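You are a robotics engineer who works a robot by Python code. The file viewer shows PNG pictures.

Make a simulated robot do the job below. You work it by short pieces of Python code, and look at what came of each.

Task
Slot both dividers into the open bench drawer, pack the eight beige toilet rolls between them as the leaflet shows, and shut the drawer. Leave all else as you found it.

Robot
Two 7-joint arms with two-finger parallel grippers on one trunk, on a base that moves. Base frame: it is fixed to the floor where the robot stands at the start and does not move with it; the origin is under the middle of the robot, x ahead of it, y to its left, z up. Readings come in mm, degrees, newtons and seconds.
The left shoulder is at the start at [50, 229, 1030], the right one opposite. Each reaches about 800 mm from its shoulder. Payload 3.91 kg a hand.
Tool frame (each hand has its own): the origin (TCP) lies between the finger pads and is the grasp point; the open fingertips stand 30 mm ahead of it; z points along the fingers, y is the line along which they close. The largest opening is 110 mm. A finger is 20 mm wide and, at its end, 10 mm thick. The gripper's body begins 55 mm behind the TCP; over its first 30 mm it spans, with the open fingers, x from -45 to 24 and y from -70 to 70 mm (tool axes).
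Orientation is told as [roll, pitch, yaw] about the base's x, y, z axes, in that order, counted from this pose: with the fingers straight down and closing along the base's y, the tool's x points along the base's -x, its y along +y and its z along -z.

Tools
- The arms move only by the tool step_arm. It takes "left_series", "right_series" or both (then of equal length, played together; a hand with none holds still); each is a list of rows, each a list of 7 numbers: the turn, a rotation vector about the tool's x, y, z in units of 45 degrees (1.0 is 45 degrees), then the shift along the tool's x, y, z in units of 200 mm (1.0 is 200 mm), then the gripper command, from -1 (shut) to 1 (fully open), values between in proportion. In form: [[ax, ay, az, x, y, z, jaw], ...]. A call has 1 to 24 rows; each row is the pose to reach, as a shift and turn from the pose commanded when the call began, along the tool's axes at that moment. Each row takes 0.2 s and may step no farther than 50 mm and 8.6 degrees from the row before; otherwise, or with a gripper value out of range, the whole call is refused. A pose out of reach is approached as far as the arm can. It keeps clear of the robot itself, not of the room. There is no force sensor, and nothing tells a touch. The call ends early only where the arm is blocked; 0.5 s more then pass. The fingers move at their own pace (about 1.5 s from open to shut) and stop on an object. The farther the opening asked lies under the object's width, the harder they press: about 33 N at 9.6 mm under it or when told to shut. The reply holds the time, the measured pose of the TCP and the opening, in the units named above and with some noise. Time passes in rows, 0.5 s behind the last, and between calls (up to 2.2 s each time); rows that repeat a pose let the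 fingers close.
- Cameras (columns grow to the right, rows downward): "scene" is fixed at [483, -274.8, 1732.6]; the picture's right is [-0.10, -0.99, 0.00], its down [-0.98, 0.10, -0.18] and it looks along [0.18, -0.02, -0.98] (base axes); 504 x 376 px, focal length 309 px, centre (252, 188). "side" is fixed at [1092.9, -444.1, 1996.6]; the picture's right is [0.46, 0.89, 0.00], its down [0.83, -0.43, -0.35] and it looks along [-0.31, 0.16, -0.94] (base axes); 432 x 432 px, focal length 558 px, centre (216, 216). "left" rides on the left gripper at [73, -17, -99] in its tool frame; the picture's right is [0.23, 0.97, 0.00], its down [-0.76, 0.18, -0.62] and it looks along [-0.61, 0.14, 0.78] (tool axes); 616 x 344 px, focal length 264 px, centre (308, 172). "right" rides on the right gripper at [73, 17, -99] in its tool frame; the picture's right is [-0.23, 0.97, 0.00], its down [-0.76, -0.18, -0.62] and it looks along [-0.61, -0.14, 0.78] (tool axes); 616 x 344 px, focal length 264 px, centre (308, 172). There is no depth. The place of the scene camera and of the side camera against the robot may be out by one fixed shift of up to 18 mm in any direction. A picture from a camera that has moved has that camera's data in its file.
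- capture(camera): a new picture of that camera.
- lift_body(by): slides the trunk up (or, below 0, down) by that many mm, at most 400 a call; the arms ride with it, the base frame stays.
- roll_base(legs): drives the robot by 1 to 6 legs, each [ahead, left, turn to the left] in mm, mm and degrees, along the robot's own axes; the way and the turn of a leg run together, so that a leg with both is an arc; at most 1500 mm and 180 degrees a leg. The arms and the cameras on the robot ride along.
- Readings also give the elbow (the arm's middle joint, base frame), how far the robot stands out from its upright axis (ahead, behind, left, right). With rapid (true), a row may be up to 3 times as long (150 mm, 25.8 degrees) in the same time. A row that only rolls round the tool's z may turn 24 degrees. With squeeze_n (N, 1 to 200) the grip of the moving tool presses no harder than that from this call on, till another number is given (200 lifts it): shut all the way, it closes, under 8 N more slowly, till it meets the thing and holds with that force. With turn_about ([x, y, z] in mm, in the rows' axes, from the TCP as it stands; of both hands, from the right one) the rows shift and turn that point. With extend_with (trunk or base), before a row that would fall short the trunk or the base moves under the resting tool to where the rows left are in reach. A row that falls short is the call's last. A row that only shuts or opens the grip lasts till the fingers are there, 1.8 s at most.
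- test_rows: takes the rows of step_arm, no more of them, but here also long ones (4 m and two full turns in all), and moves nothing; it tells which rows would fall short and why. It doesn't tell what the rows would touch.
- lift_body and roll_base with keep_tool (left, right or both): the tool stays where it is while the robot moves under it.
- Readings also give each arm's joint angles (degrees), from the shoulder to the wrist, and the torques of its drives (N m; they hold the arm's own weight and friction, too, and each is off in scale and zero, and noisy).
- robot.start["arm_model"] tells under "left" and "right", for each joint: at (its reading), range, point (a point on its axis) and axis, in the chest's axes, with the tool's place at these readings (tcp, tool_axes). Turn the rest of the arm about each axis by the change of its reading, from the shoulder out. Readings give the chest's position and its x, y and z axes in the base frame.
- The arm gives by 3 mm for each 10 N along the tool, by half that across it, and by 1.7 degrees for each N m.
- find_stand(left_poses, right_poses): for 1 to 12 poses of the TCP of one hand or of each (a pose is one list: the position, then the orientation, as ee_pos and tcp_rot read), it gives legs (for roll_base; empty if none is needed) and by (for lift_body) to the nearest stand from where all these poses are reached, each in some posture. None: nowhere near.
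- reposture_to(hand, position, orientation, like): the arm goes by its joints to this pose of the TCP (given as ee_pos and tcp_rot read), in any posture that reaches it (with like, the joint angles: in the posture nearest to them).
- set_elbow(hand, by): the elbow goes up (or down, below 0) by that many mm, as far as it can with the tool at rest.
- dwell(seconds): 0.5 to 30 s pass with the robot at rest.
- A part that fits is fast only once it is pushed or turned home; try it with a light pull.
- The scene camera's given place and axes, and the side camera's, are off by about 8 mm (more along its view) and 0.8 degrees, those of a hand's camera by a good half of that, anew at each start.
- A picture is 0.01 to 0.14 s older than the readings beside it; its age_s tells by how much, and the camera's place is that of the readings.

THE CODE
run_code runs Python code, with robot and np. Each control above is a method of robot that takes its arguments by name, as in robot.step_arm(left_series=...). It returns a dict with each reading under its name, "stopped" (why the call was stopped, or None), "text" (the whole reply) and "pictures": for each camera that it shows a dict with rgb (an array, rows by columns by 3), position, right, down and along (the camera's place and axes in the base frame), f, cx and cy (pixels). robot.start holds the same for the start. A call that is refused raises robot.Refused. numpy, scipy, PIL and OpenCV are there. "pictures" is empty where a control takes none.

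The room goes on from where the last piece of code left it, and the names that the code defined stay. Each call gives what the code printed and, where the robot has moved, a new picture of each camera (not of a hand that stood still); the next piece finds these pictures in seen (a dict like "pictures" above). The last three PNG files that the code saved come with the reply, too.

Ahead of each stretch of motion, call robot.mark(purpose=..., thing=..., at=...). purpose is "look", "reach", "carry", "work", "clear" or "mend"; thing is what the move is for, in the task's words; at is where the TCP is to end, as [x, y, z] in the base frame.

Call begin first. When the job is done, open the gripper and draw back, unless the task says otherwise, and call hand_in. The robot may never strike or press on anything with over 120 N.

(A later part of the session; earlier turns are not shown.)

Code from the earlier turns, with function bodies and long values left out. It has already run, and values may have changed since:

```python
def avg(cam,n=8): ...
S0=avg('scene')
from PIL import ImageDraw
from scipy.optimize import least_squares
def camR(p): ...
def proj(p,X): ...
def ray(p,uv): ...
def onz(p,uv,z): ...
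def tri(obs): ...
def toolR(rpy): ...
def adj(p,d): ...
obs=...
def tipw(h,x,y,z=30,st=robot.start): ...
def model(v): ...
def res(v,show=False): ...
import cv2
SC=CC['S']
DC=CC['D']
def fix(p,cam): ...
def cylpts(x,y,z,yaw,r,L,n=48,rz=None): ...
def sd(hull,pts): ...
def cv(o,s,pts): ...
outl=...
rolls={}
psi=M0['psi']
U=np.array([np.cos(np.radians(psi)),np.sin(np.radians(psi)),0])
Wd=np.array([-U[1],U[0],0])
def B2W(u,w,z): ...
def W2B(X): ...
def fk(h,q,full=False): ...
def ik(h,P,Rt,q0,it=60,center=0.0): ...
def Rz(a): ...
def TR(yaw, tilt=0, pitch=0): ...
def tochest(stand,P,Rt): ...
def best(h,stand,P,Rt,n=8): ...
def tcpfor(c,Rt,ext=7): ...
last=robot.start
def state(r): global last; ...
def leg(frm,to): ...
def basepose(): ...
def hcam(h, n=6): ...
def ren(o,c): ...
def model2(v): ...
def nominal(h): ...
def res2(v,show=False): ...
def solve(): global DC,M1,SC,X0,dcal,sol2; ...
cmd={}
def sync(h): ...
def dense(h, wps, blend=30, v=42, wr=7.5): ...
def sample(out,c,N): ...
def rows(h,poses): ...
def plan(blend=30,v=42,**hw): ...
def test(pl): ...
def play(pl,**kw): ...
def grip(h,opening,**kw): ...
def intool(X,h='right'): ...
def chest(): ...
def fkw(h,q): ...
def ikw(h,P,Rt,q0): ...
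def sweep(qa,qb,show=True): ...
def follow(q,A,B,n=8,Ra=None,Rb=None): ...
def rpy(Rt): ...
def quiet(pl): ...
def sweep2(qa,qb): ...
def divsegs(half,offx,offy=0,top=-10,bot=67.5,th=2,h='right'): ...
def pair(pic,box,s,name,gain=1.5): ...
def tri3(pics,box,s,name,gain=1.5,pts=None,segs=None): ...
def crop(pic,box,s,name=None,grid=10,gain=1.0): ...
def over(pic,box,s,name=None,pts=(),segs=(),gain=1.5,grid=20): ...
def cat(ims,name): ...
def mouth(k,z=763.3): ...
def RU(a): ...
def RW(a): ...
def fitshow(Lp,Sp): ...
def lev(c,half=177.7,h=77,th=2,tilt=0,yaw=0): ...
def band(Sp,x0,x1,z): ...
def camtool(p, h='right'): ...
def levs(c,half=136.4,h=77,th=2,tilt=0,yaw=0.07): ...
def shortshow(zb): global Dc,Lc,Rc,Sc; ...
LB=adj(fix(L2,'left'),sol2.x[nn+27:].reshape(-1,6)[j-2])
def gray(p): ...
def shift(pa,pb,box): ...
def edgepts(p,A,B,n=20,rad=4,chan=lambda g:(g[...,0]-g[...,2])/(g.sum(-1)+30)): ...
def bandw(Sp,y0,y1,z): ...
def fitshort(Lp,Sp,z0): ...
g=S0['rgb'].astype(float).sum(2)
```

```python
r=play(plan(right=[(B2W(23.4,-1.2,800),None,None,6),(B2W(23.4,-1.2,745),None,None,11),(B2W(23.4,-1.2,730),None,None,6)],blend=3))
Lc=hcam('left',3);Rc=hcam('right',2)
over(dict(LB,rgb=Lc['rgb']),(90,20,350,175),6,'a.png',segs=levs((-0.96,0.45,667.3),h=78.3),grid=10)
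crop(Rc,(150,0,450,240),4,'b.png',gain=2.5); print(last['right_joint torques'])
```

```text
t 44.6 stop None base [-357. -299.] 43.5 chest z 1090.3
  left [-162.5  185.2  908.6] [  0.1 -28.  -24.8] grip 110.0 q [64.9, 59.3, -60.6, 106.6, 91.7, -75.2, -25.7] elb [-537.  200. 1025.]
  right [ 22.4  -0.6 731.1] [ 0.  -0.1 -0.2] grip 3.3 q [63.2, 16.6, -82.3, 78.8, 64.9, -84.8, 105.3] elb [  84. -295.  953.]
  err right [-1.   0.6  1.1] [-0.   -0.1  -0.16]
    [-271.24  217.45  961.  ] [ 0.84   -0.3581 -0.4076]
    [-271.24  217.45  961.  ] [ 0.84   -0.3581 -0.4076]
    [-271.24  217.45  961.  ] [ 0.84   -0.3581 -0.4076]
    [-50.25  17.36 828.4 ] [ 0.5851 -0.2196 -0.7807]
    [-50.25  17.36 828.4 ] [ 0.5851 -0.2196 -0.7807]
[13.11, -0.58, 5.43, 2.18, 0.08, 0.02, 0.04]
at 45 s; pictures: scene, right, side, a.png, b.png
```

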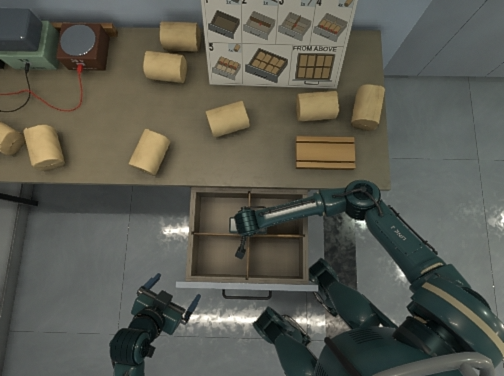

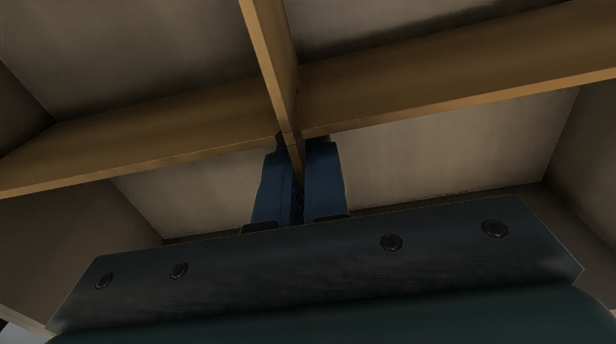

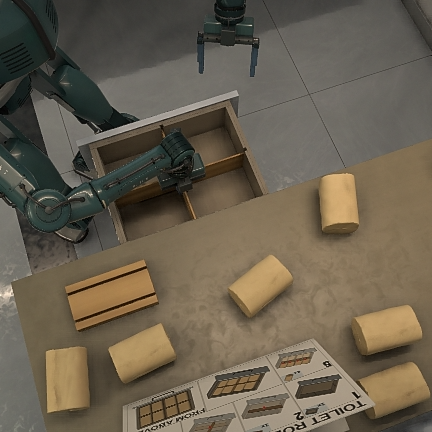

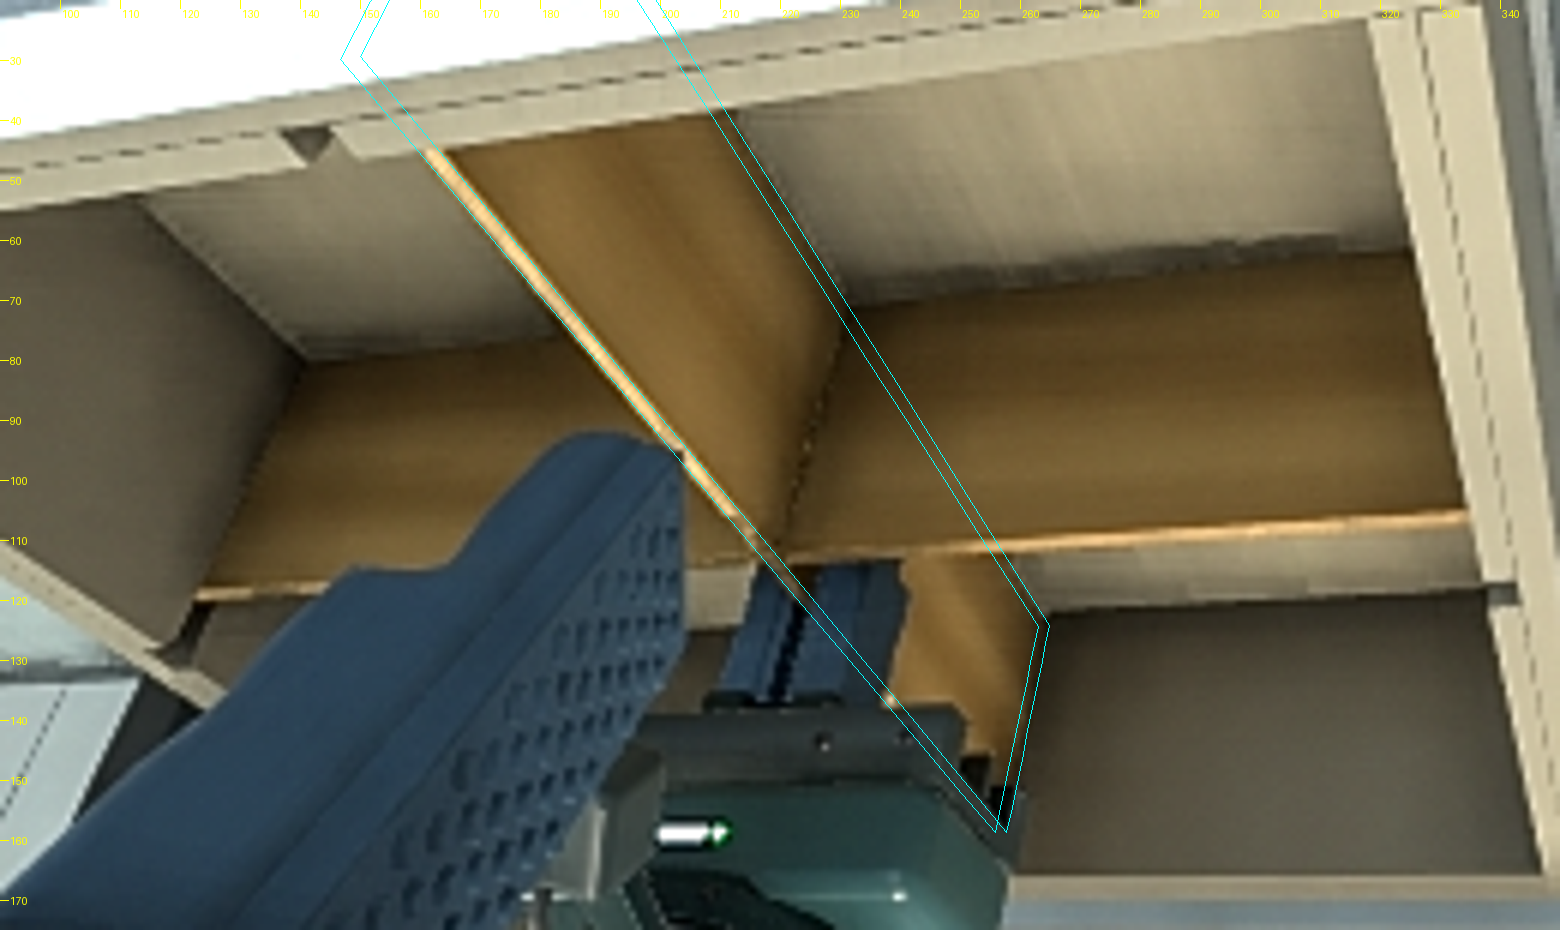

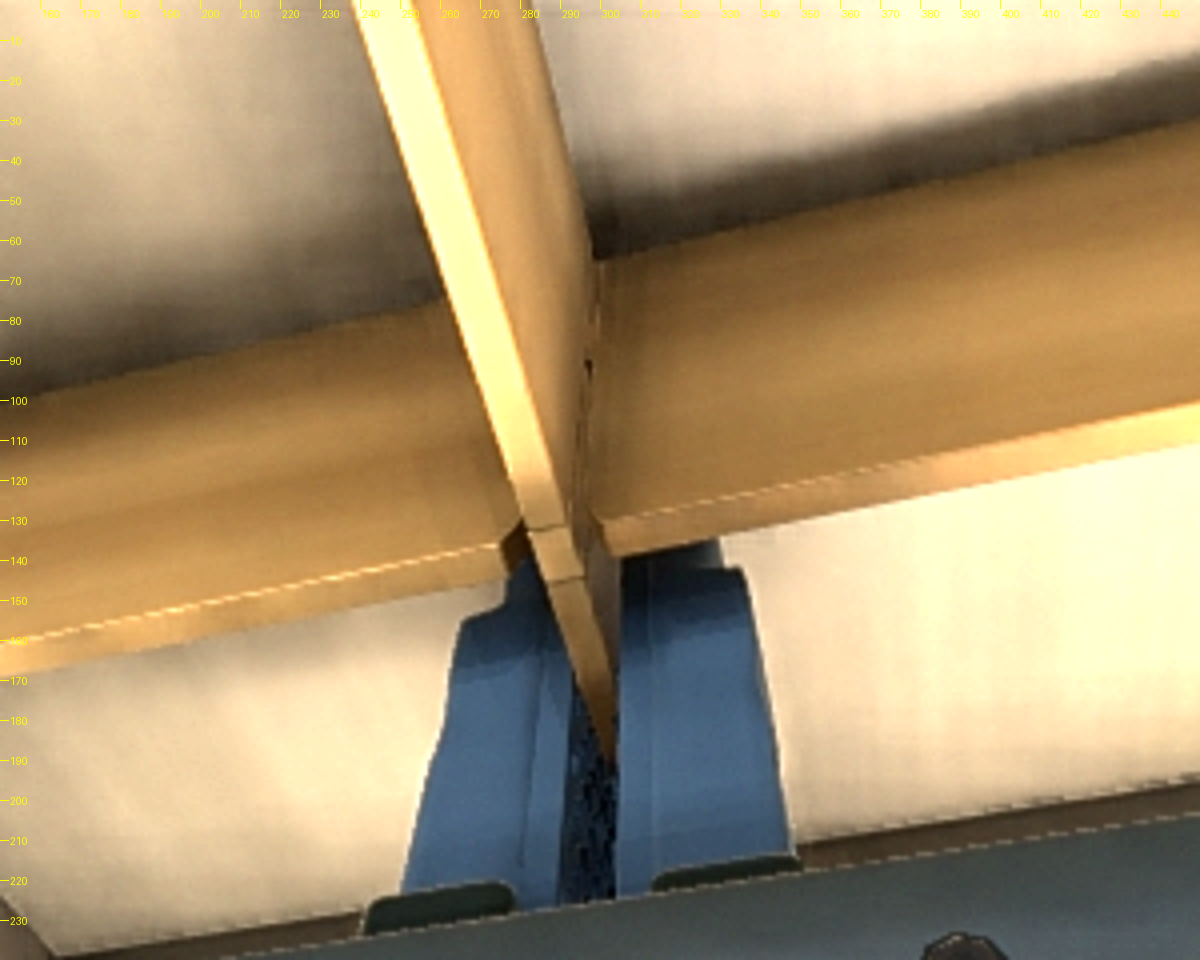

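```python
def fitroll(o,init,prior=(839.5,40.6,116),w=(1,2,1)):
    def rr(v):
        x,y,yaw,z,r,L=v; e=[]
        for c,pts in o:
            h=cv2.convexHull(proj(c,cylpts(x,y,z,yaw,r,L)).astype(np.float32)); dist=np.linalg.norm(c['position']-[x,y,z]); e+=list(sd(h,pts)*dist/c['f']/2)
        return np.array(e+[(z-prior[0])*w[0],(r-prior[1])*w[1],(L-prior[2])*w[2]])
    s=least_squares(rr,list(init)+list(prior),jac=lambda v: np.array([(rr(v+0.2*np.eye(6)[i])-rr(v-0.2*np.eye(6)[i]))/0.4 for i in range(6)]).T); return s.x,np.abs(s.fun).max()*2
RB={}
for k,o in outl.items():
    o2=[(SC if c['f']<400 else DC,p) for c,p in o]; v,e=fitroll(o2,rolls[k][:3]); RB[k]=np.r_[W2B(v[:2])[:2],v[3],v[2]-psi]; print(k,RB[k].round(1),v[4:].round(1),round(e,1))
EXT=7
def tcp(c,Rt,back=0): return B2W(*c)-Rt[:,2]*(30-EXT+back)
c=RB['C']; Rg=TR(c[3],30)
robot.mark(purpose='clear',thing='short divider',at=B2W(23,0,830).round().tolist())
r=grip('right',24)
robot.mark(purpose='reach',thing='toilet roll 1',at=tcp(c[:3],Rg).round().tolist())
pl=plan(right=[(B2W(23.4,-1.2,800),None,30,32),(B2W(60,-30,885),TR(18,5),55),(tcp(c[:3],Rg,115),Rg,100),(tcp(c[:3],Rg,62),Rg,102,30)],blend=[25,45,25])
r=test(pl)
if 'every row' in r['text']:
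    r=play(pl); Rc=hcam('right',2)
```

```text
A [236.2 306.3 839.2 -20.1] [ 40.7 115.5] 1.6
B [350.7  72.  838.9 110.7] [ 40.6 116.3] 3.1
C [ 398.7 -205.8  839.4   95.8] [ 41.  116.1] 3.2
D [ 397.6 -365.   839.4  -12.5] [ 40.7 116. ] 1.3
E [525.3 281.1 838.8  84.6] [ 41.  116.4] 5.2
F [637.7 240.5 838.5  88.6] [ 40.9 115.7] 5.5
G [244.1 632.6 839.6  23. ] [ 41.1 115.9] 3.0
H [281.5 788.1 839.5  63.5] [ 40.4 116. ] 1.6
t 45.1 stop None base [-357. -299.] 43.5 chest z 1090.3
  left [-162.5  185.2  908.6] [  0.1 -28.  -24.8] grip 110.0 q [64.9, 59.3, -60.6, 106.6, 91.7, -75.2, -25.7] elb [-537.  200. 1025.]
  right [ 22.4  -0.6 731. ] [ 0.  -0.1 -0.2] grip 24.4 q [63.2, 16.6, -82.3, 78.8, 64.9, -84.7, 105.3] elb [  84. -295.  953.]
  err right [-1.   0.6  1. ] [-0.   -0.1  -0.16]
18 rows; every row is in reach
t 49.4 stop None base [-357. -299.] 43.5 chest z 1096.0
  left [-162.5  185.2  908.6] [  0.1 -28.  -24.8] grip 110.0 q [64.6, 59.4, -61.4, 106.5, 91.4, -74.3, -25.9] elb [-538.  198. 1028.]
  right [ 357.7 -208.2  912.6] [-30.3   0.2  95.9] grip 101.1 q [83.8, 58.9, -84.5, 85.4, 59.2, -77.4, -22.9] elb [ 141. -494. 1078.]
  err right [ 1.3  1.8 -0.5] [-0.17 -0.32  0.14]
    [ 302.12 -286.79  990.5 ] [ 0.5285  0.5924 -0.6081]
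    [ 302.12 -286.79  990.5 ] [ 0.5285  0.5924 -0.6081]
at 49 s; pictures: scene, right, side
```

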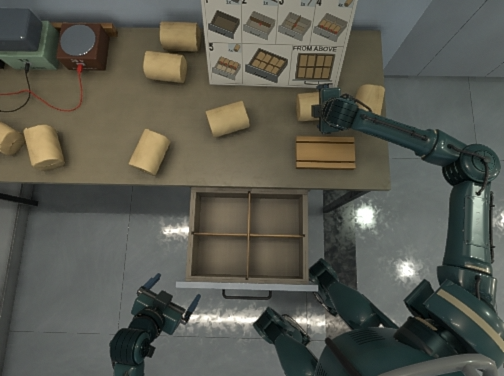

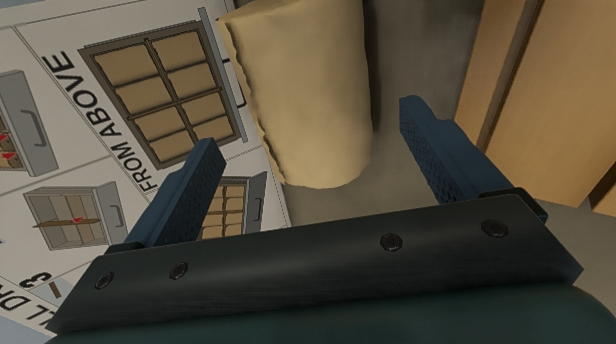

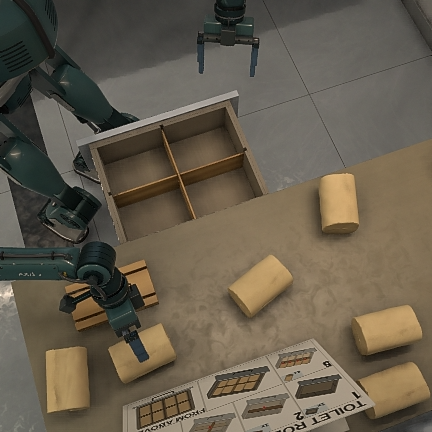

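```python
def rollsegs(c,r=40.6,L=116):
    X=B2W(*c[:3]); P_=cylpts(X[0],X[1],X[2],c[3]+psi,r,L,n=24); S=[(P_[i+k],P_[(i+1)%24+k]) for i in range(24) for k in(0,24)]; return S
def rollshow(p,cam,cs,box,s,name=None,gain=1.5):
    q=fix(p,cam); im=over(q,box,s,gain=gain); d=ImageDraw.Draw(im)
    for c in cs:
        X=B2W(*c[:3]); h=cv2.convexHull(proj(q,cylpts(X[0],X[1],X[2],c[3]+psi,40.6,116)).astype(np.float32))[:,0]
        d.line([tuple((t-box[:2])*s) for t in np.r_[h,h[:1]]],fill=(0,255,255))
    if name: im.save(name)
    return im
rollshow(Rc,'right',[RB['C']],(180,0,440,220),5,'a.png')
crop(Rc,(0,0,300,344),4,None,grid=0,gain=1.4).rotate(-110,expand=True).save('b.png')
```

```text
at 49 s; pictures: a.png, b.png
```

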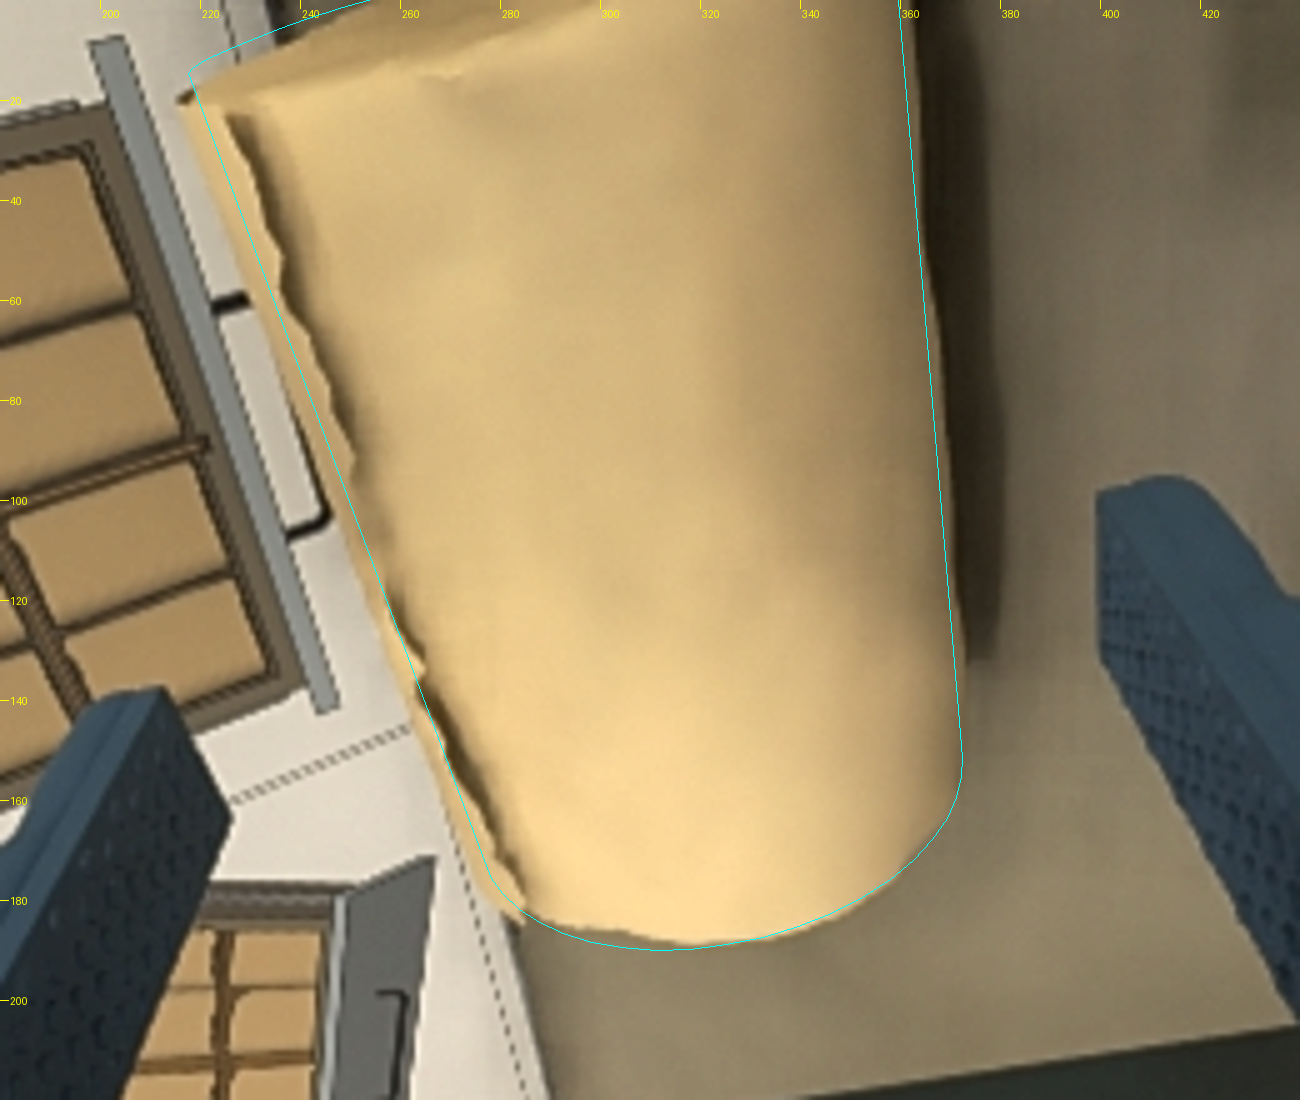

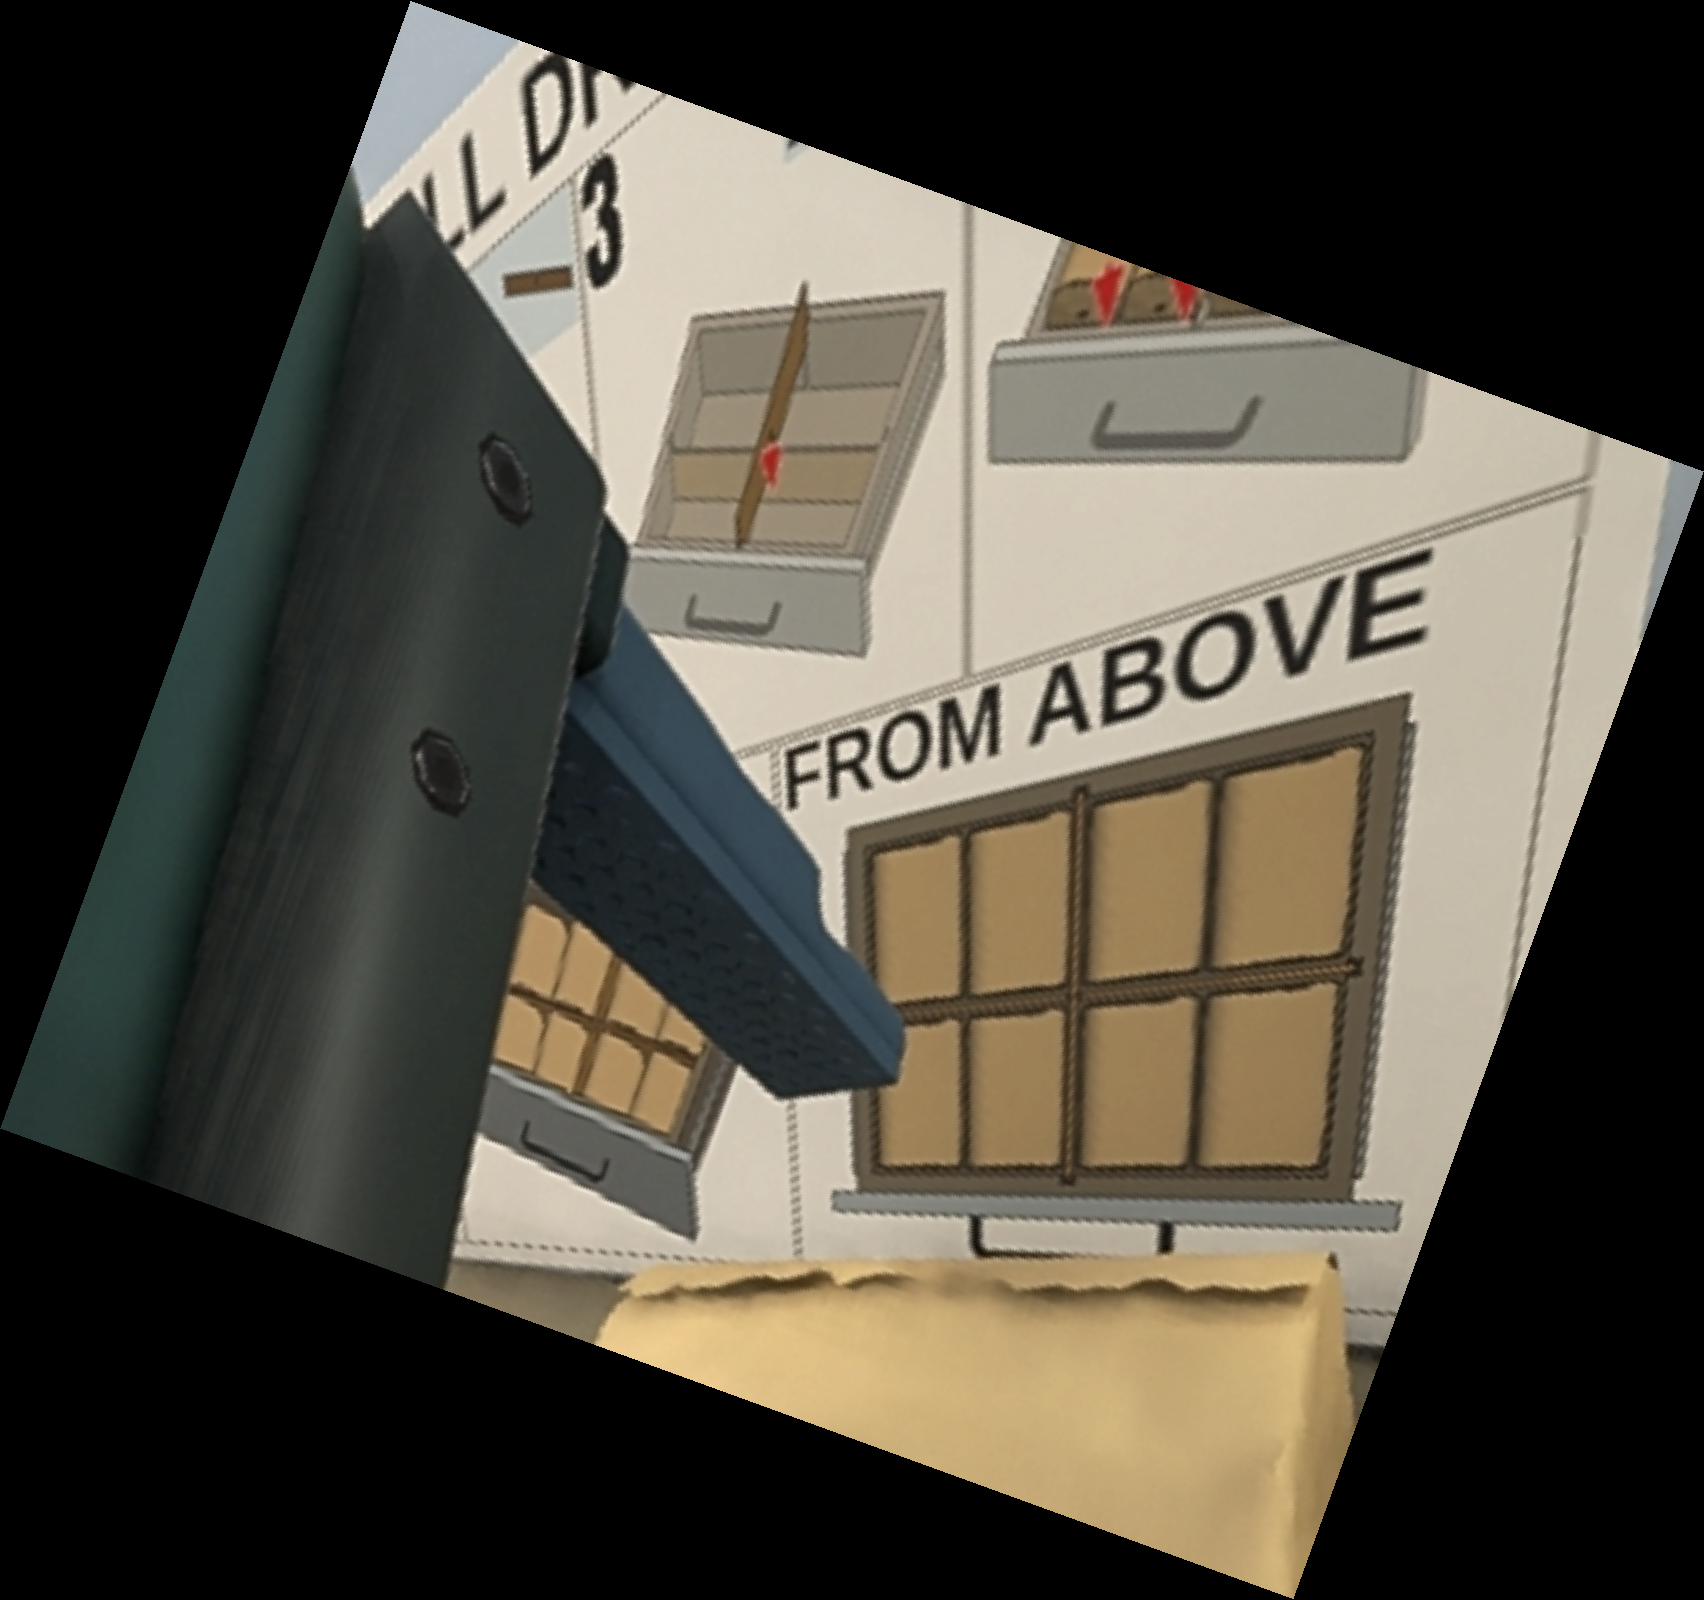

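```python
c=RB['C'].copy(); c[1]+=0.5
r=play(plan(right=[(tcp(c[:3],Rg),Rg,98)],v=22))
r=grip('right',0,squeeze_n=20)
Rc=hcam('right',2); rollshow(Rc,'right',[RB['C']],(120,0,500,240),3.5,'a.png')
```

```text
t 50.6 stop None base [-357. -299.] 43.5 chest z 1094.2
  left [-162.5  185.2  908.6] [  0.1 -28.  -24.8] grip 110.0 q [64.9, 59.4, -61.2, 106.6, 91.6, -74.6, -25.8] elb [-538.  196. 1027.]
  right [ 389.2 -206.9  858.9] [-30.    0.2  95.9] grip 98.8 q [80.4, 55.1, -88.1, 74.8, 59.1, -68.1, -25.5] elb [ 145. -474. 1062.]
  err right [ 2.  -0.5 -0.5] [-0.2  -0.02  0.14]
t 53.5 stop None base [-357. -299.] 43.5 chest z 1094.2
  left [-162.4  185.2  908.5] [  0.1 -28.  -24.8] grip 110.0 q [64.9, 59.4, -61.2, 106.5, 91.6, -74.6, -25.8] elb [-538.  196. 1027.]
  right [ 389.2 -206.9  859.3] [-29.9   0.   95.5] grip 44.5 q [80.4, 55.0, -87.9, 74.8, 59.2, -68.4, -25.2] elb [ 146. -473. 1061.]
  err right [ 2.  -0.5 -0.1] [-0.01  0.1  -0.26]
    [ 333.35 -286.6   936.1 ] [ 0.5305  0.591  -0.6077]
    [ 333.35 -286.6   936.1 ] [ 0.5305  0.591  -0.6077]
at 54 s; pictures: scene, right, side, a.png
```

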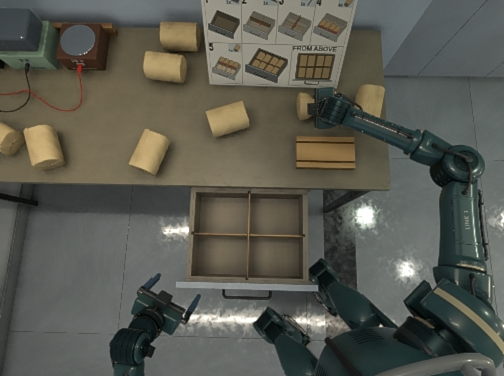

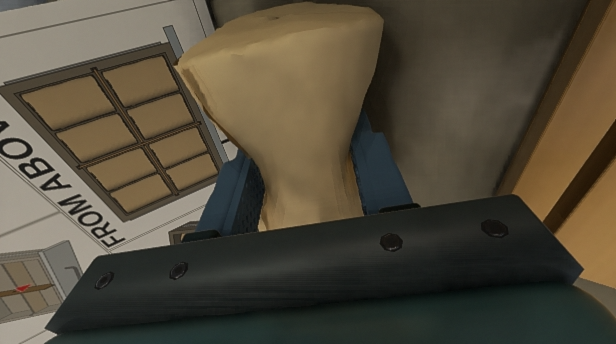

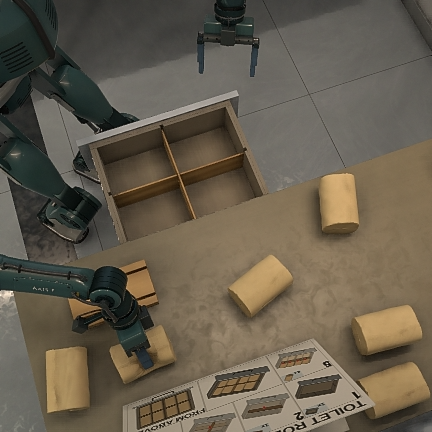

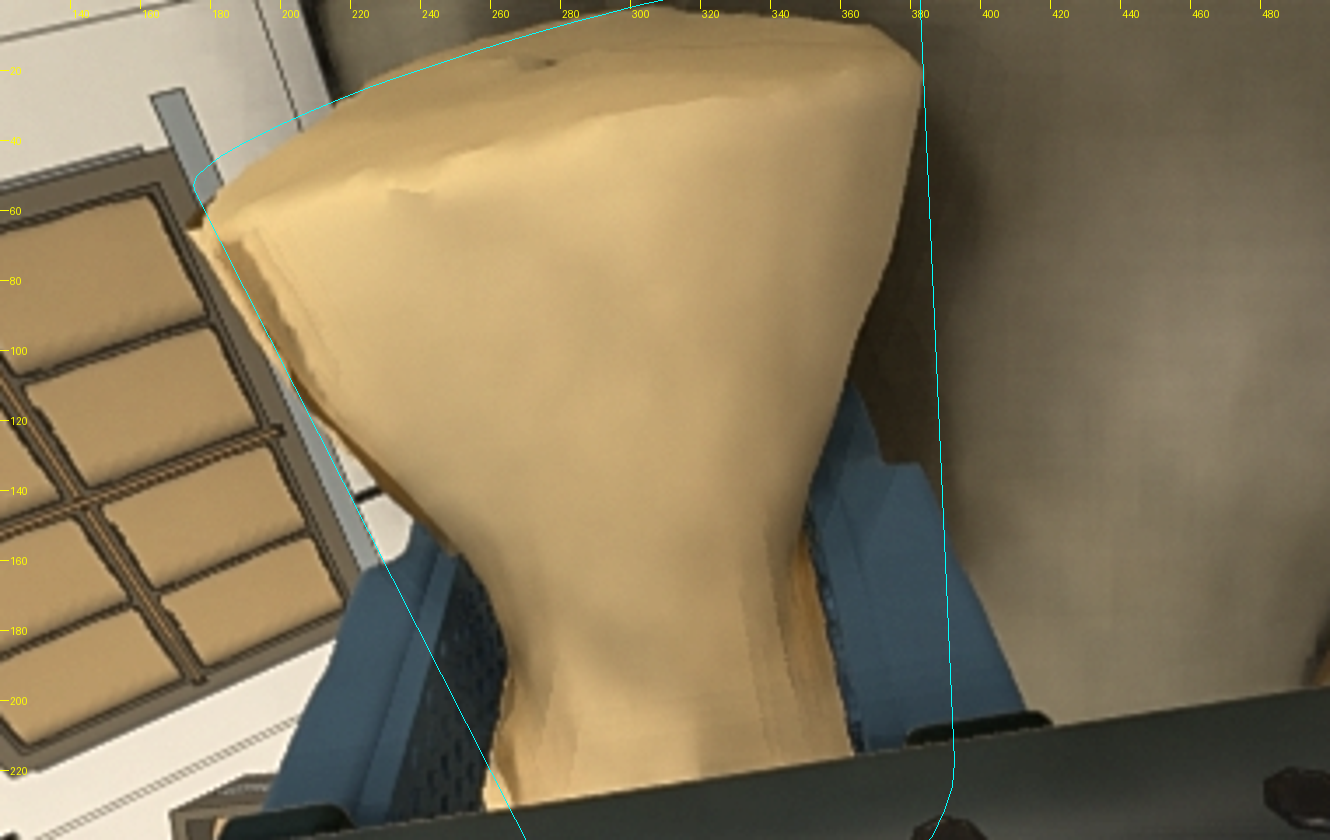

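```python
r=grip('right',59)
Rc=hcam('right',2); a=rollshow(Rc,'right',[RB['C']],(120,0,500,240),2.2)
robot.mark(purpose='carry',thing='toilet roll 1',at=tcp((-67.3,-124,708),TR(0,30)).round().tolist())
r=play(plan(right=[(cmd['right'][0]+B2W(-10,0,70)-B2W(0,0,0),None,None)],v=24))
Rd=hcam('right',2); b=crop(Rd,(120,0,500,240),2.2,gain=1.5,grid=20); cat([a,b],'a.png')
```

```text
t 54.1 stop None base [-357. -299.] 43.5 chest z 1094.2
  left [-162.5  185.2  908.6] [  0.1 -28.  -24.8] grip 110.0 q [64.9, 59.4, -61.2, 106.5, 91.6, -74.6, -25.8] elb [-538.  196. 1027.]
  right [ 389.3 -206.9  859. ] [-29.8   0.   96. ] grip 60.1 q [80.4, 55.1, -87.9, 74.8, 59.4, -68.1, -25.8] elb [ 144. -477. 1062.]
  err right [ 2.1 -0.5 -0.4] [-0.02  0.2   0.24]
    [ 333.78 -286.85  936.8 ] [ 0.5246  0.5963 -0.6076]
    [ 333.8  -286.95  936.9 ] [ 0.5248  0.5963 -0.6075]
t 56.2 stop None base [-357. -299.] 43.5 chest z 1094.2
  left [-162.4  185.2  908.6] [  0.1 -28.  -24.8] grip 110.0 q [64.9, 59.4, -61.2, 106.5, 91.6, -74.6, -25.8] elb [-538.  196. 1027.]
  right [ 376.7 -208.3  930.8] [-29.8   0.   96. ] grip 60.1 q [86.5, 57.2, -84.4, 80.1, 61.4, -77.7, -27.4] elb [ 143. -484. 1085.]
  err right [-0.5 -1.9  1.4] [-0.02  0.2   0.24]
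    [ 320.87 -286.8  1007.2 ] [ 0.525   0.5954 -0.6081]
    [ 320.87 -286.8  1007.  ] [ 0.5251  0.5953 -0.6082]
at 57 s; pictures: scene, right, side, a.png
```

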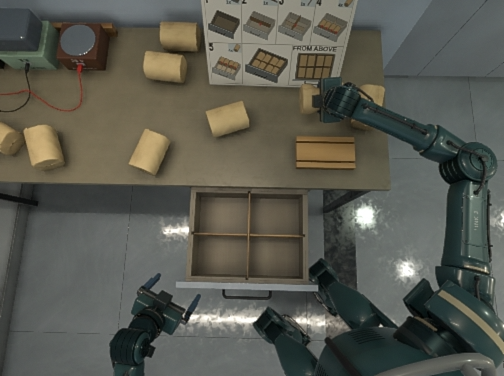

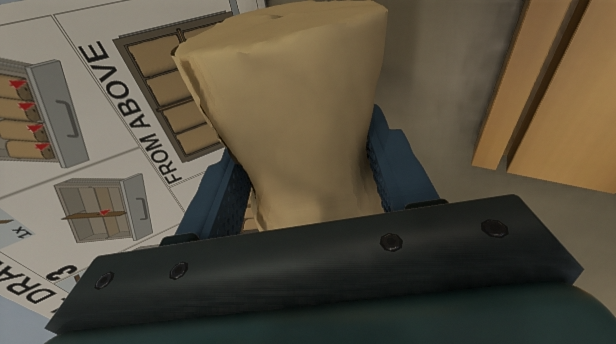

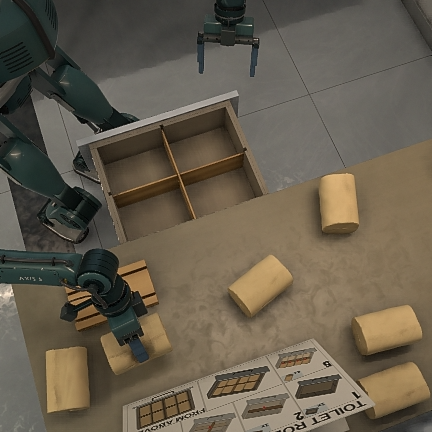

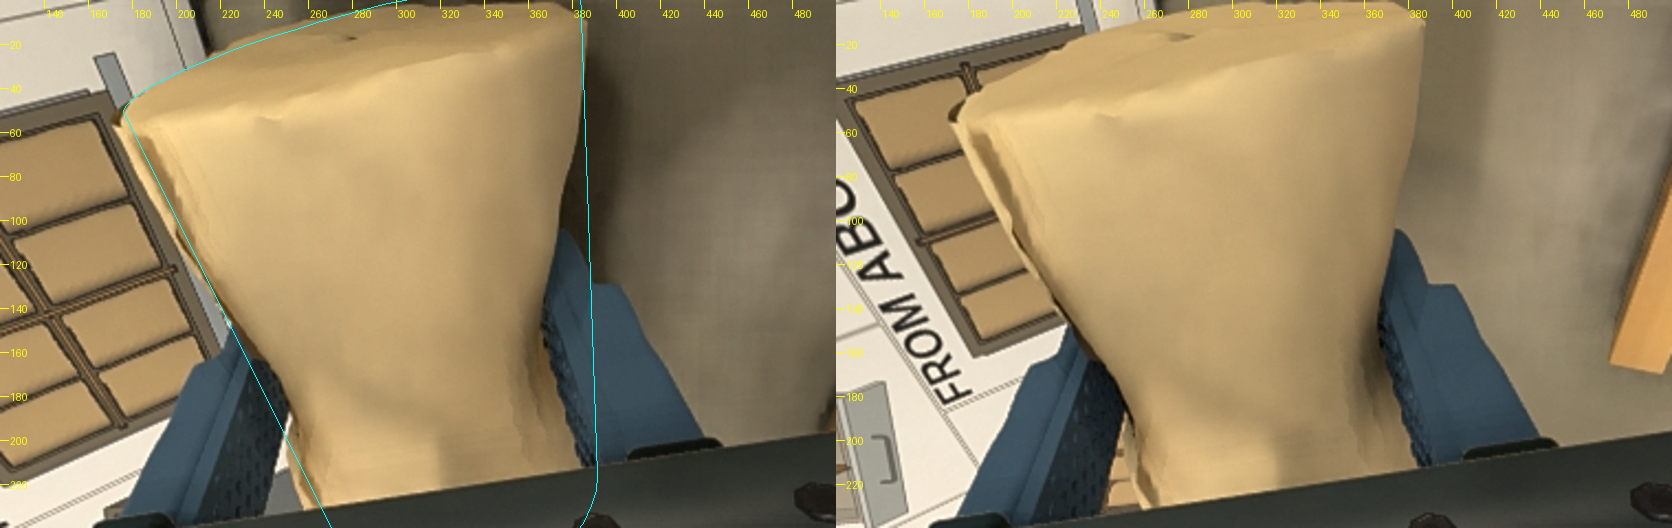

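```python
Rp=TR(0.1,30)
pl=plan(right=[(B2W(150,-150,925),TR(35,26),None),(tcp((-67.3,-123,865),Rp),Rp,None),(tcp((-67.3,-124,815),Rp),Rp,None,22)],blend=[60,30])
r=test(pl)
print(quiet(plan(right=[(B2W(150,-150,925),TR(35,26),None),(tcp((-67.3,-123,865),Rp),Rp,None),(tcp((-67.3,-124,708),Rp),Rp,None),(tcp((-67.3,-124,850),Rp),Rp,None)],blend=1)))
if 'every row' in r['text']:
    r=play(pl); Rc=hcam('right',2);Lc=hcam('left',2);Sc=avg('scene',4);Dc=avg('side',4)
    cs=[(-67.3,-124,815,0)]
    cat([rollshow(Sc,'scene',cs,(240,220,330,300),8),rollshow(Dc,'side',cs,(70,110,180,210),7)],'a.png')
    rollshow(Lc,'left',cs,(0,20,250,200),5,'b.png')
```

```text
17 rows; every row is in reach
every row is in reach
t 60.5 stop None base [-357. -299.] 43.5 chest z 1089.7
  left [-162.8  184.8  908.3] [  0.1 -28.  -24.8] grip 110.0 q [64.5, 59.2, -60.1, 106.7, 91.5, -75.4, -25.6] elb [-538.  199. 1026.]
  right [ -65.5 -115.4  834.1] [-30.    0.1   0. ] grip 60.1 q [94.3, 12.1, -111.5, 98.0, 109.7, -93.2, 125.5] elb [  91. -250. 1107.]
  err right [ 1.8 -2.9 -0.8] [-0.    0.1  -0.06]
    [-138.86  -50.83  912.2 ] [ 0.5345 -0.5866 -0.6085]
    [-138.86  -50.83  912.2 ] [ 0.5345 -0.5866 -0.6085]
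    [-271.4   217.13  960.8 ] [ 0.84   -0.3581 -0.4076]
    [-271.4   217.13  960.8 ] [ 0.84   -0.3581 -0.4076]
at 60 s; pictures: scene, right, side, a.png, b.png
```

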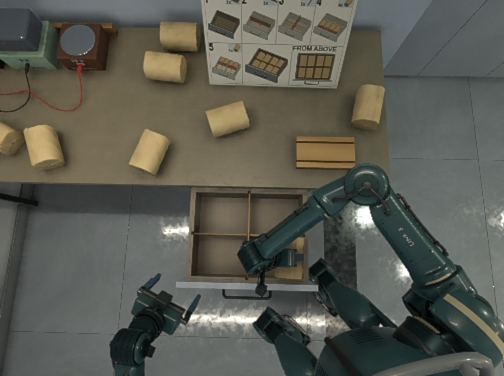

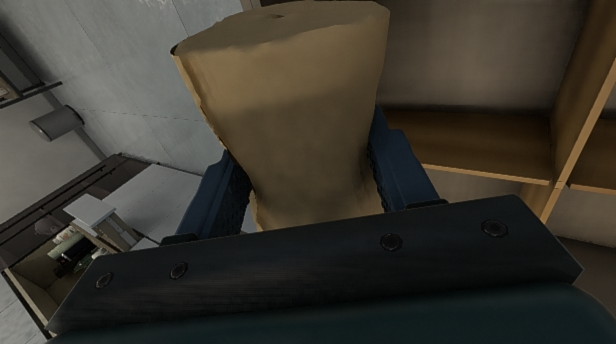

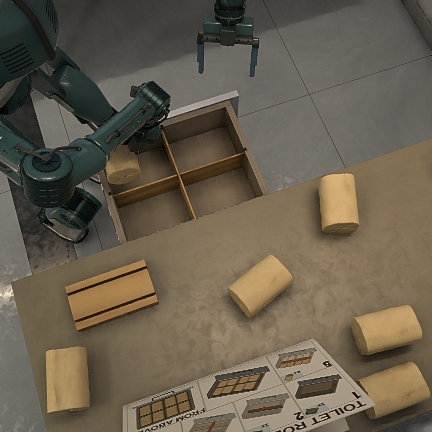

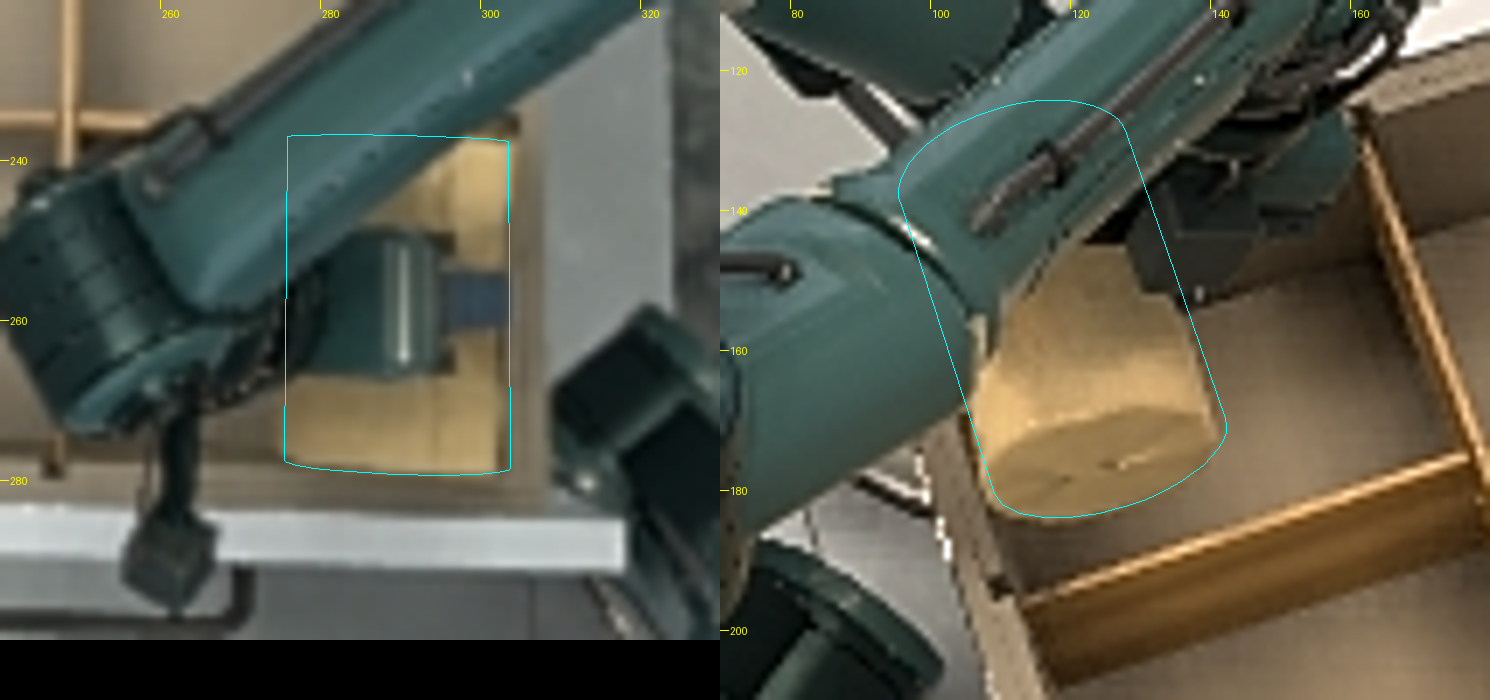

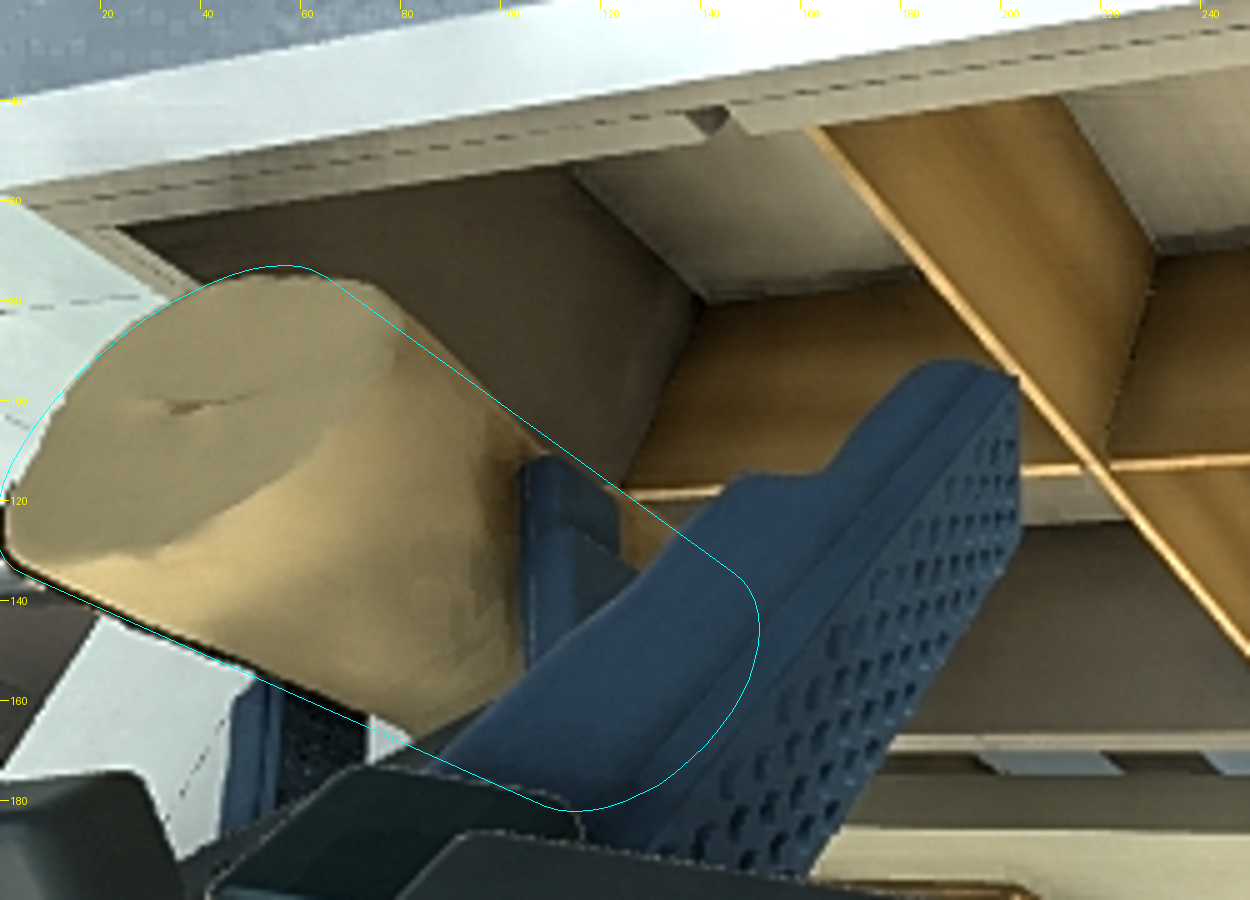

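```python
r=play(plan(right=[(tcp((-67.5,-123,735),Rp),Rp,None,24),(tcp((-67.5,-123,708),Rp),Rp,None,14)],blend=5))
robot.mark(purpose='clear',thing='toilet roll 1',at=tcp((-67.5,-123,850),Rp).round().tolist())
r=grip('right',84)
Rc=hcam('right',1); a=crop(Rc,(0,0,616,260),1.3,gain=2.0,grid=0)
pl=plan(right=[(tcp((-67.5,-123,765),Rp),Rp,None,16),(tcp((-67.5,-123,850),Rp),TR(-2,20),None,36)],blend=10)
r=play(pl); Rc=hcam('right',2);Sc=avg('scene',4);Dc=avg('side',4);Lc=hcam('left',2)
cs=[(-67.3,-130.5,708,0)]
cat([a,rollshow(Rc,'right',cs,(0,0,616,260),1.3,gain=2.0)],'a.png')
cat([rollshow(Sc,'scene',cs,(240,220,330,300),8),rollshow(Dc,'side',cs,(70,110,180,210),7)],'b.png')
```

```text
t 62.1 stop None base [-357. -299.] 43.5 chest z 1098.1
  left [-162.8  184.9  908.2] [  0.1 -28.  -24.8] grip 110.0 q [64.0, 59.4, -60.9, 106.6, 91.2, -74.3, -25.9] elb [-538.  201. 1029.]
  right [ -68.1 -112.8  726.7] [-30.    0.1   0. ] grip 60.1 q [81.6, 7.2, -118.5, 86.7, 100.1, -85.2, 121.9] elb [  72. -237. 1044.]
  err right [-0.5 -1.3 -1.2] [-0.    0.1  -0.06]
t 63.0 stop None base [-357. -299.] 43.5 chest z 1098.1
  left [-162.8  184.9  908.2] [  0.1 -28.  -24.8] grip 110.0 q [64.0, 59.4, -60.9, 106.6, 91.2, -74.3, -25.9] elb [-538.  201. 1029.]
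  right [ -68.  -112.8  726.7] [-29.9   0.   -0.1] grip 84.1 q [81.6, 7.2, -118.5, 86.8, 100.0, -85.1, 121.9] elb [  75. -235. 1041.]
  err right [-0.4 -1.3 -1.2] [ 0.1   0.   -0.16]
    [-141.6   -46.85  804.1 ] [ 0.536  -0.5868 -0.607 ]
t 65.5 stop None base [-357. -299.] 43.5 chest z 1103.3
  left [-162.9  185.   908.1] [  0.1 -28.  -24.8] grip 110.0 q [63.5, 59.4, -61.2, 106.5, 90.8, -73.7, -26.2] elb [-538.  196. 1033.]
  right [ -66.6 -112.7  871.1] [-19.9  -0.2  -2.1] grip 84.2 q [97.0, 18.0, -107.3, 106.4, 105.5, -88.7, 130.6] elb [ 109. -281. 1138.]
  err right [ 1.  -1.2  1.2] [ 0.09 -0.2  -0.06]
    [-138.15  -61.83  956.6 ] [ 0.537  -0.4925 -0.6849]
    [-138.15  -61.83  956.6 ] [ 0.537  -0.4925 -0.6849]
    [-271.5   217.11  960.8 ] [ 0.8401 -0.3581 -0.4076]
    [-271.5   217.11  960.8 ] [ 0.8401 -0.3581 -0.4076]
at 66 s; pictures: scene, right, side, a.png, b.png
```

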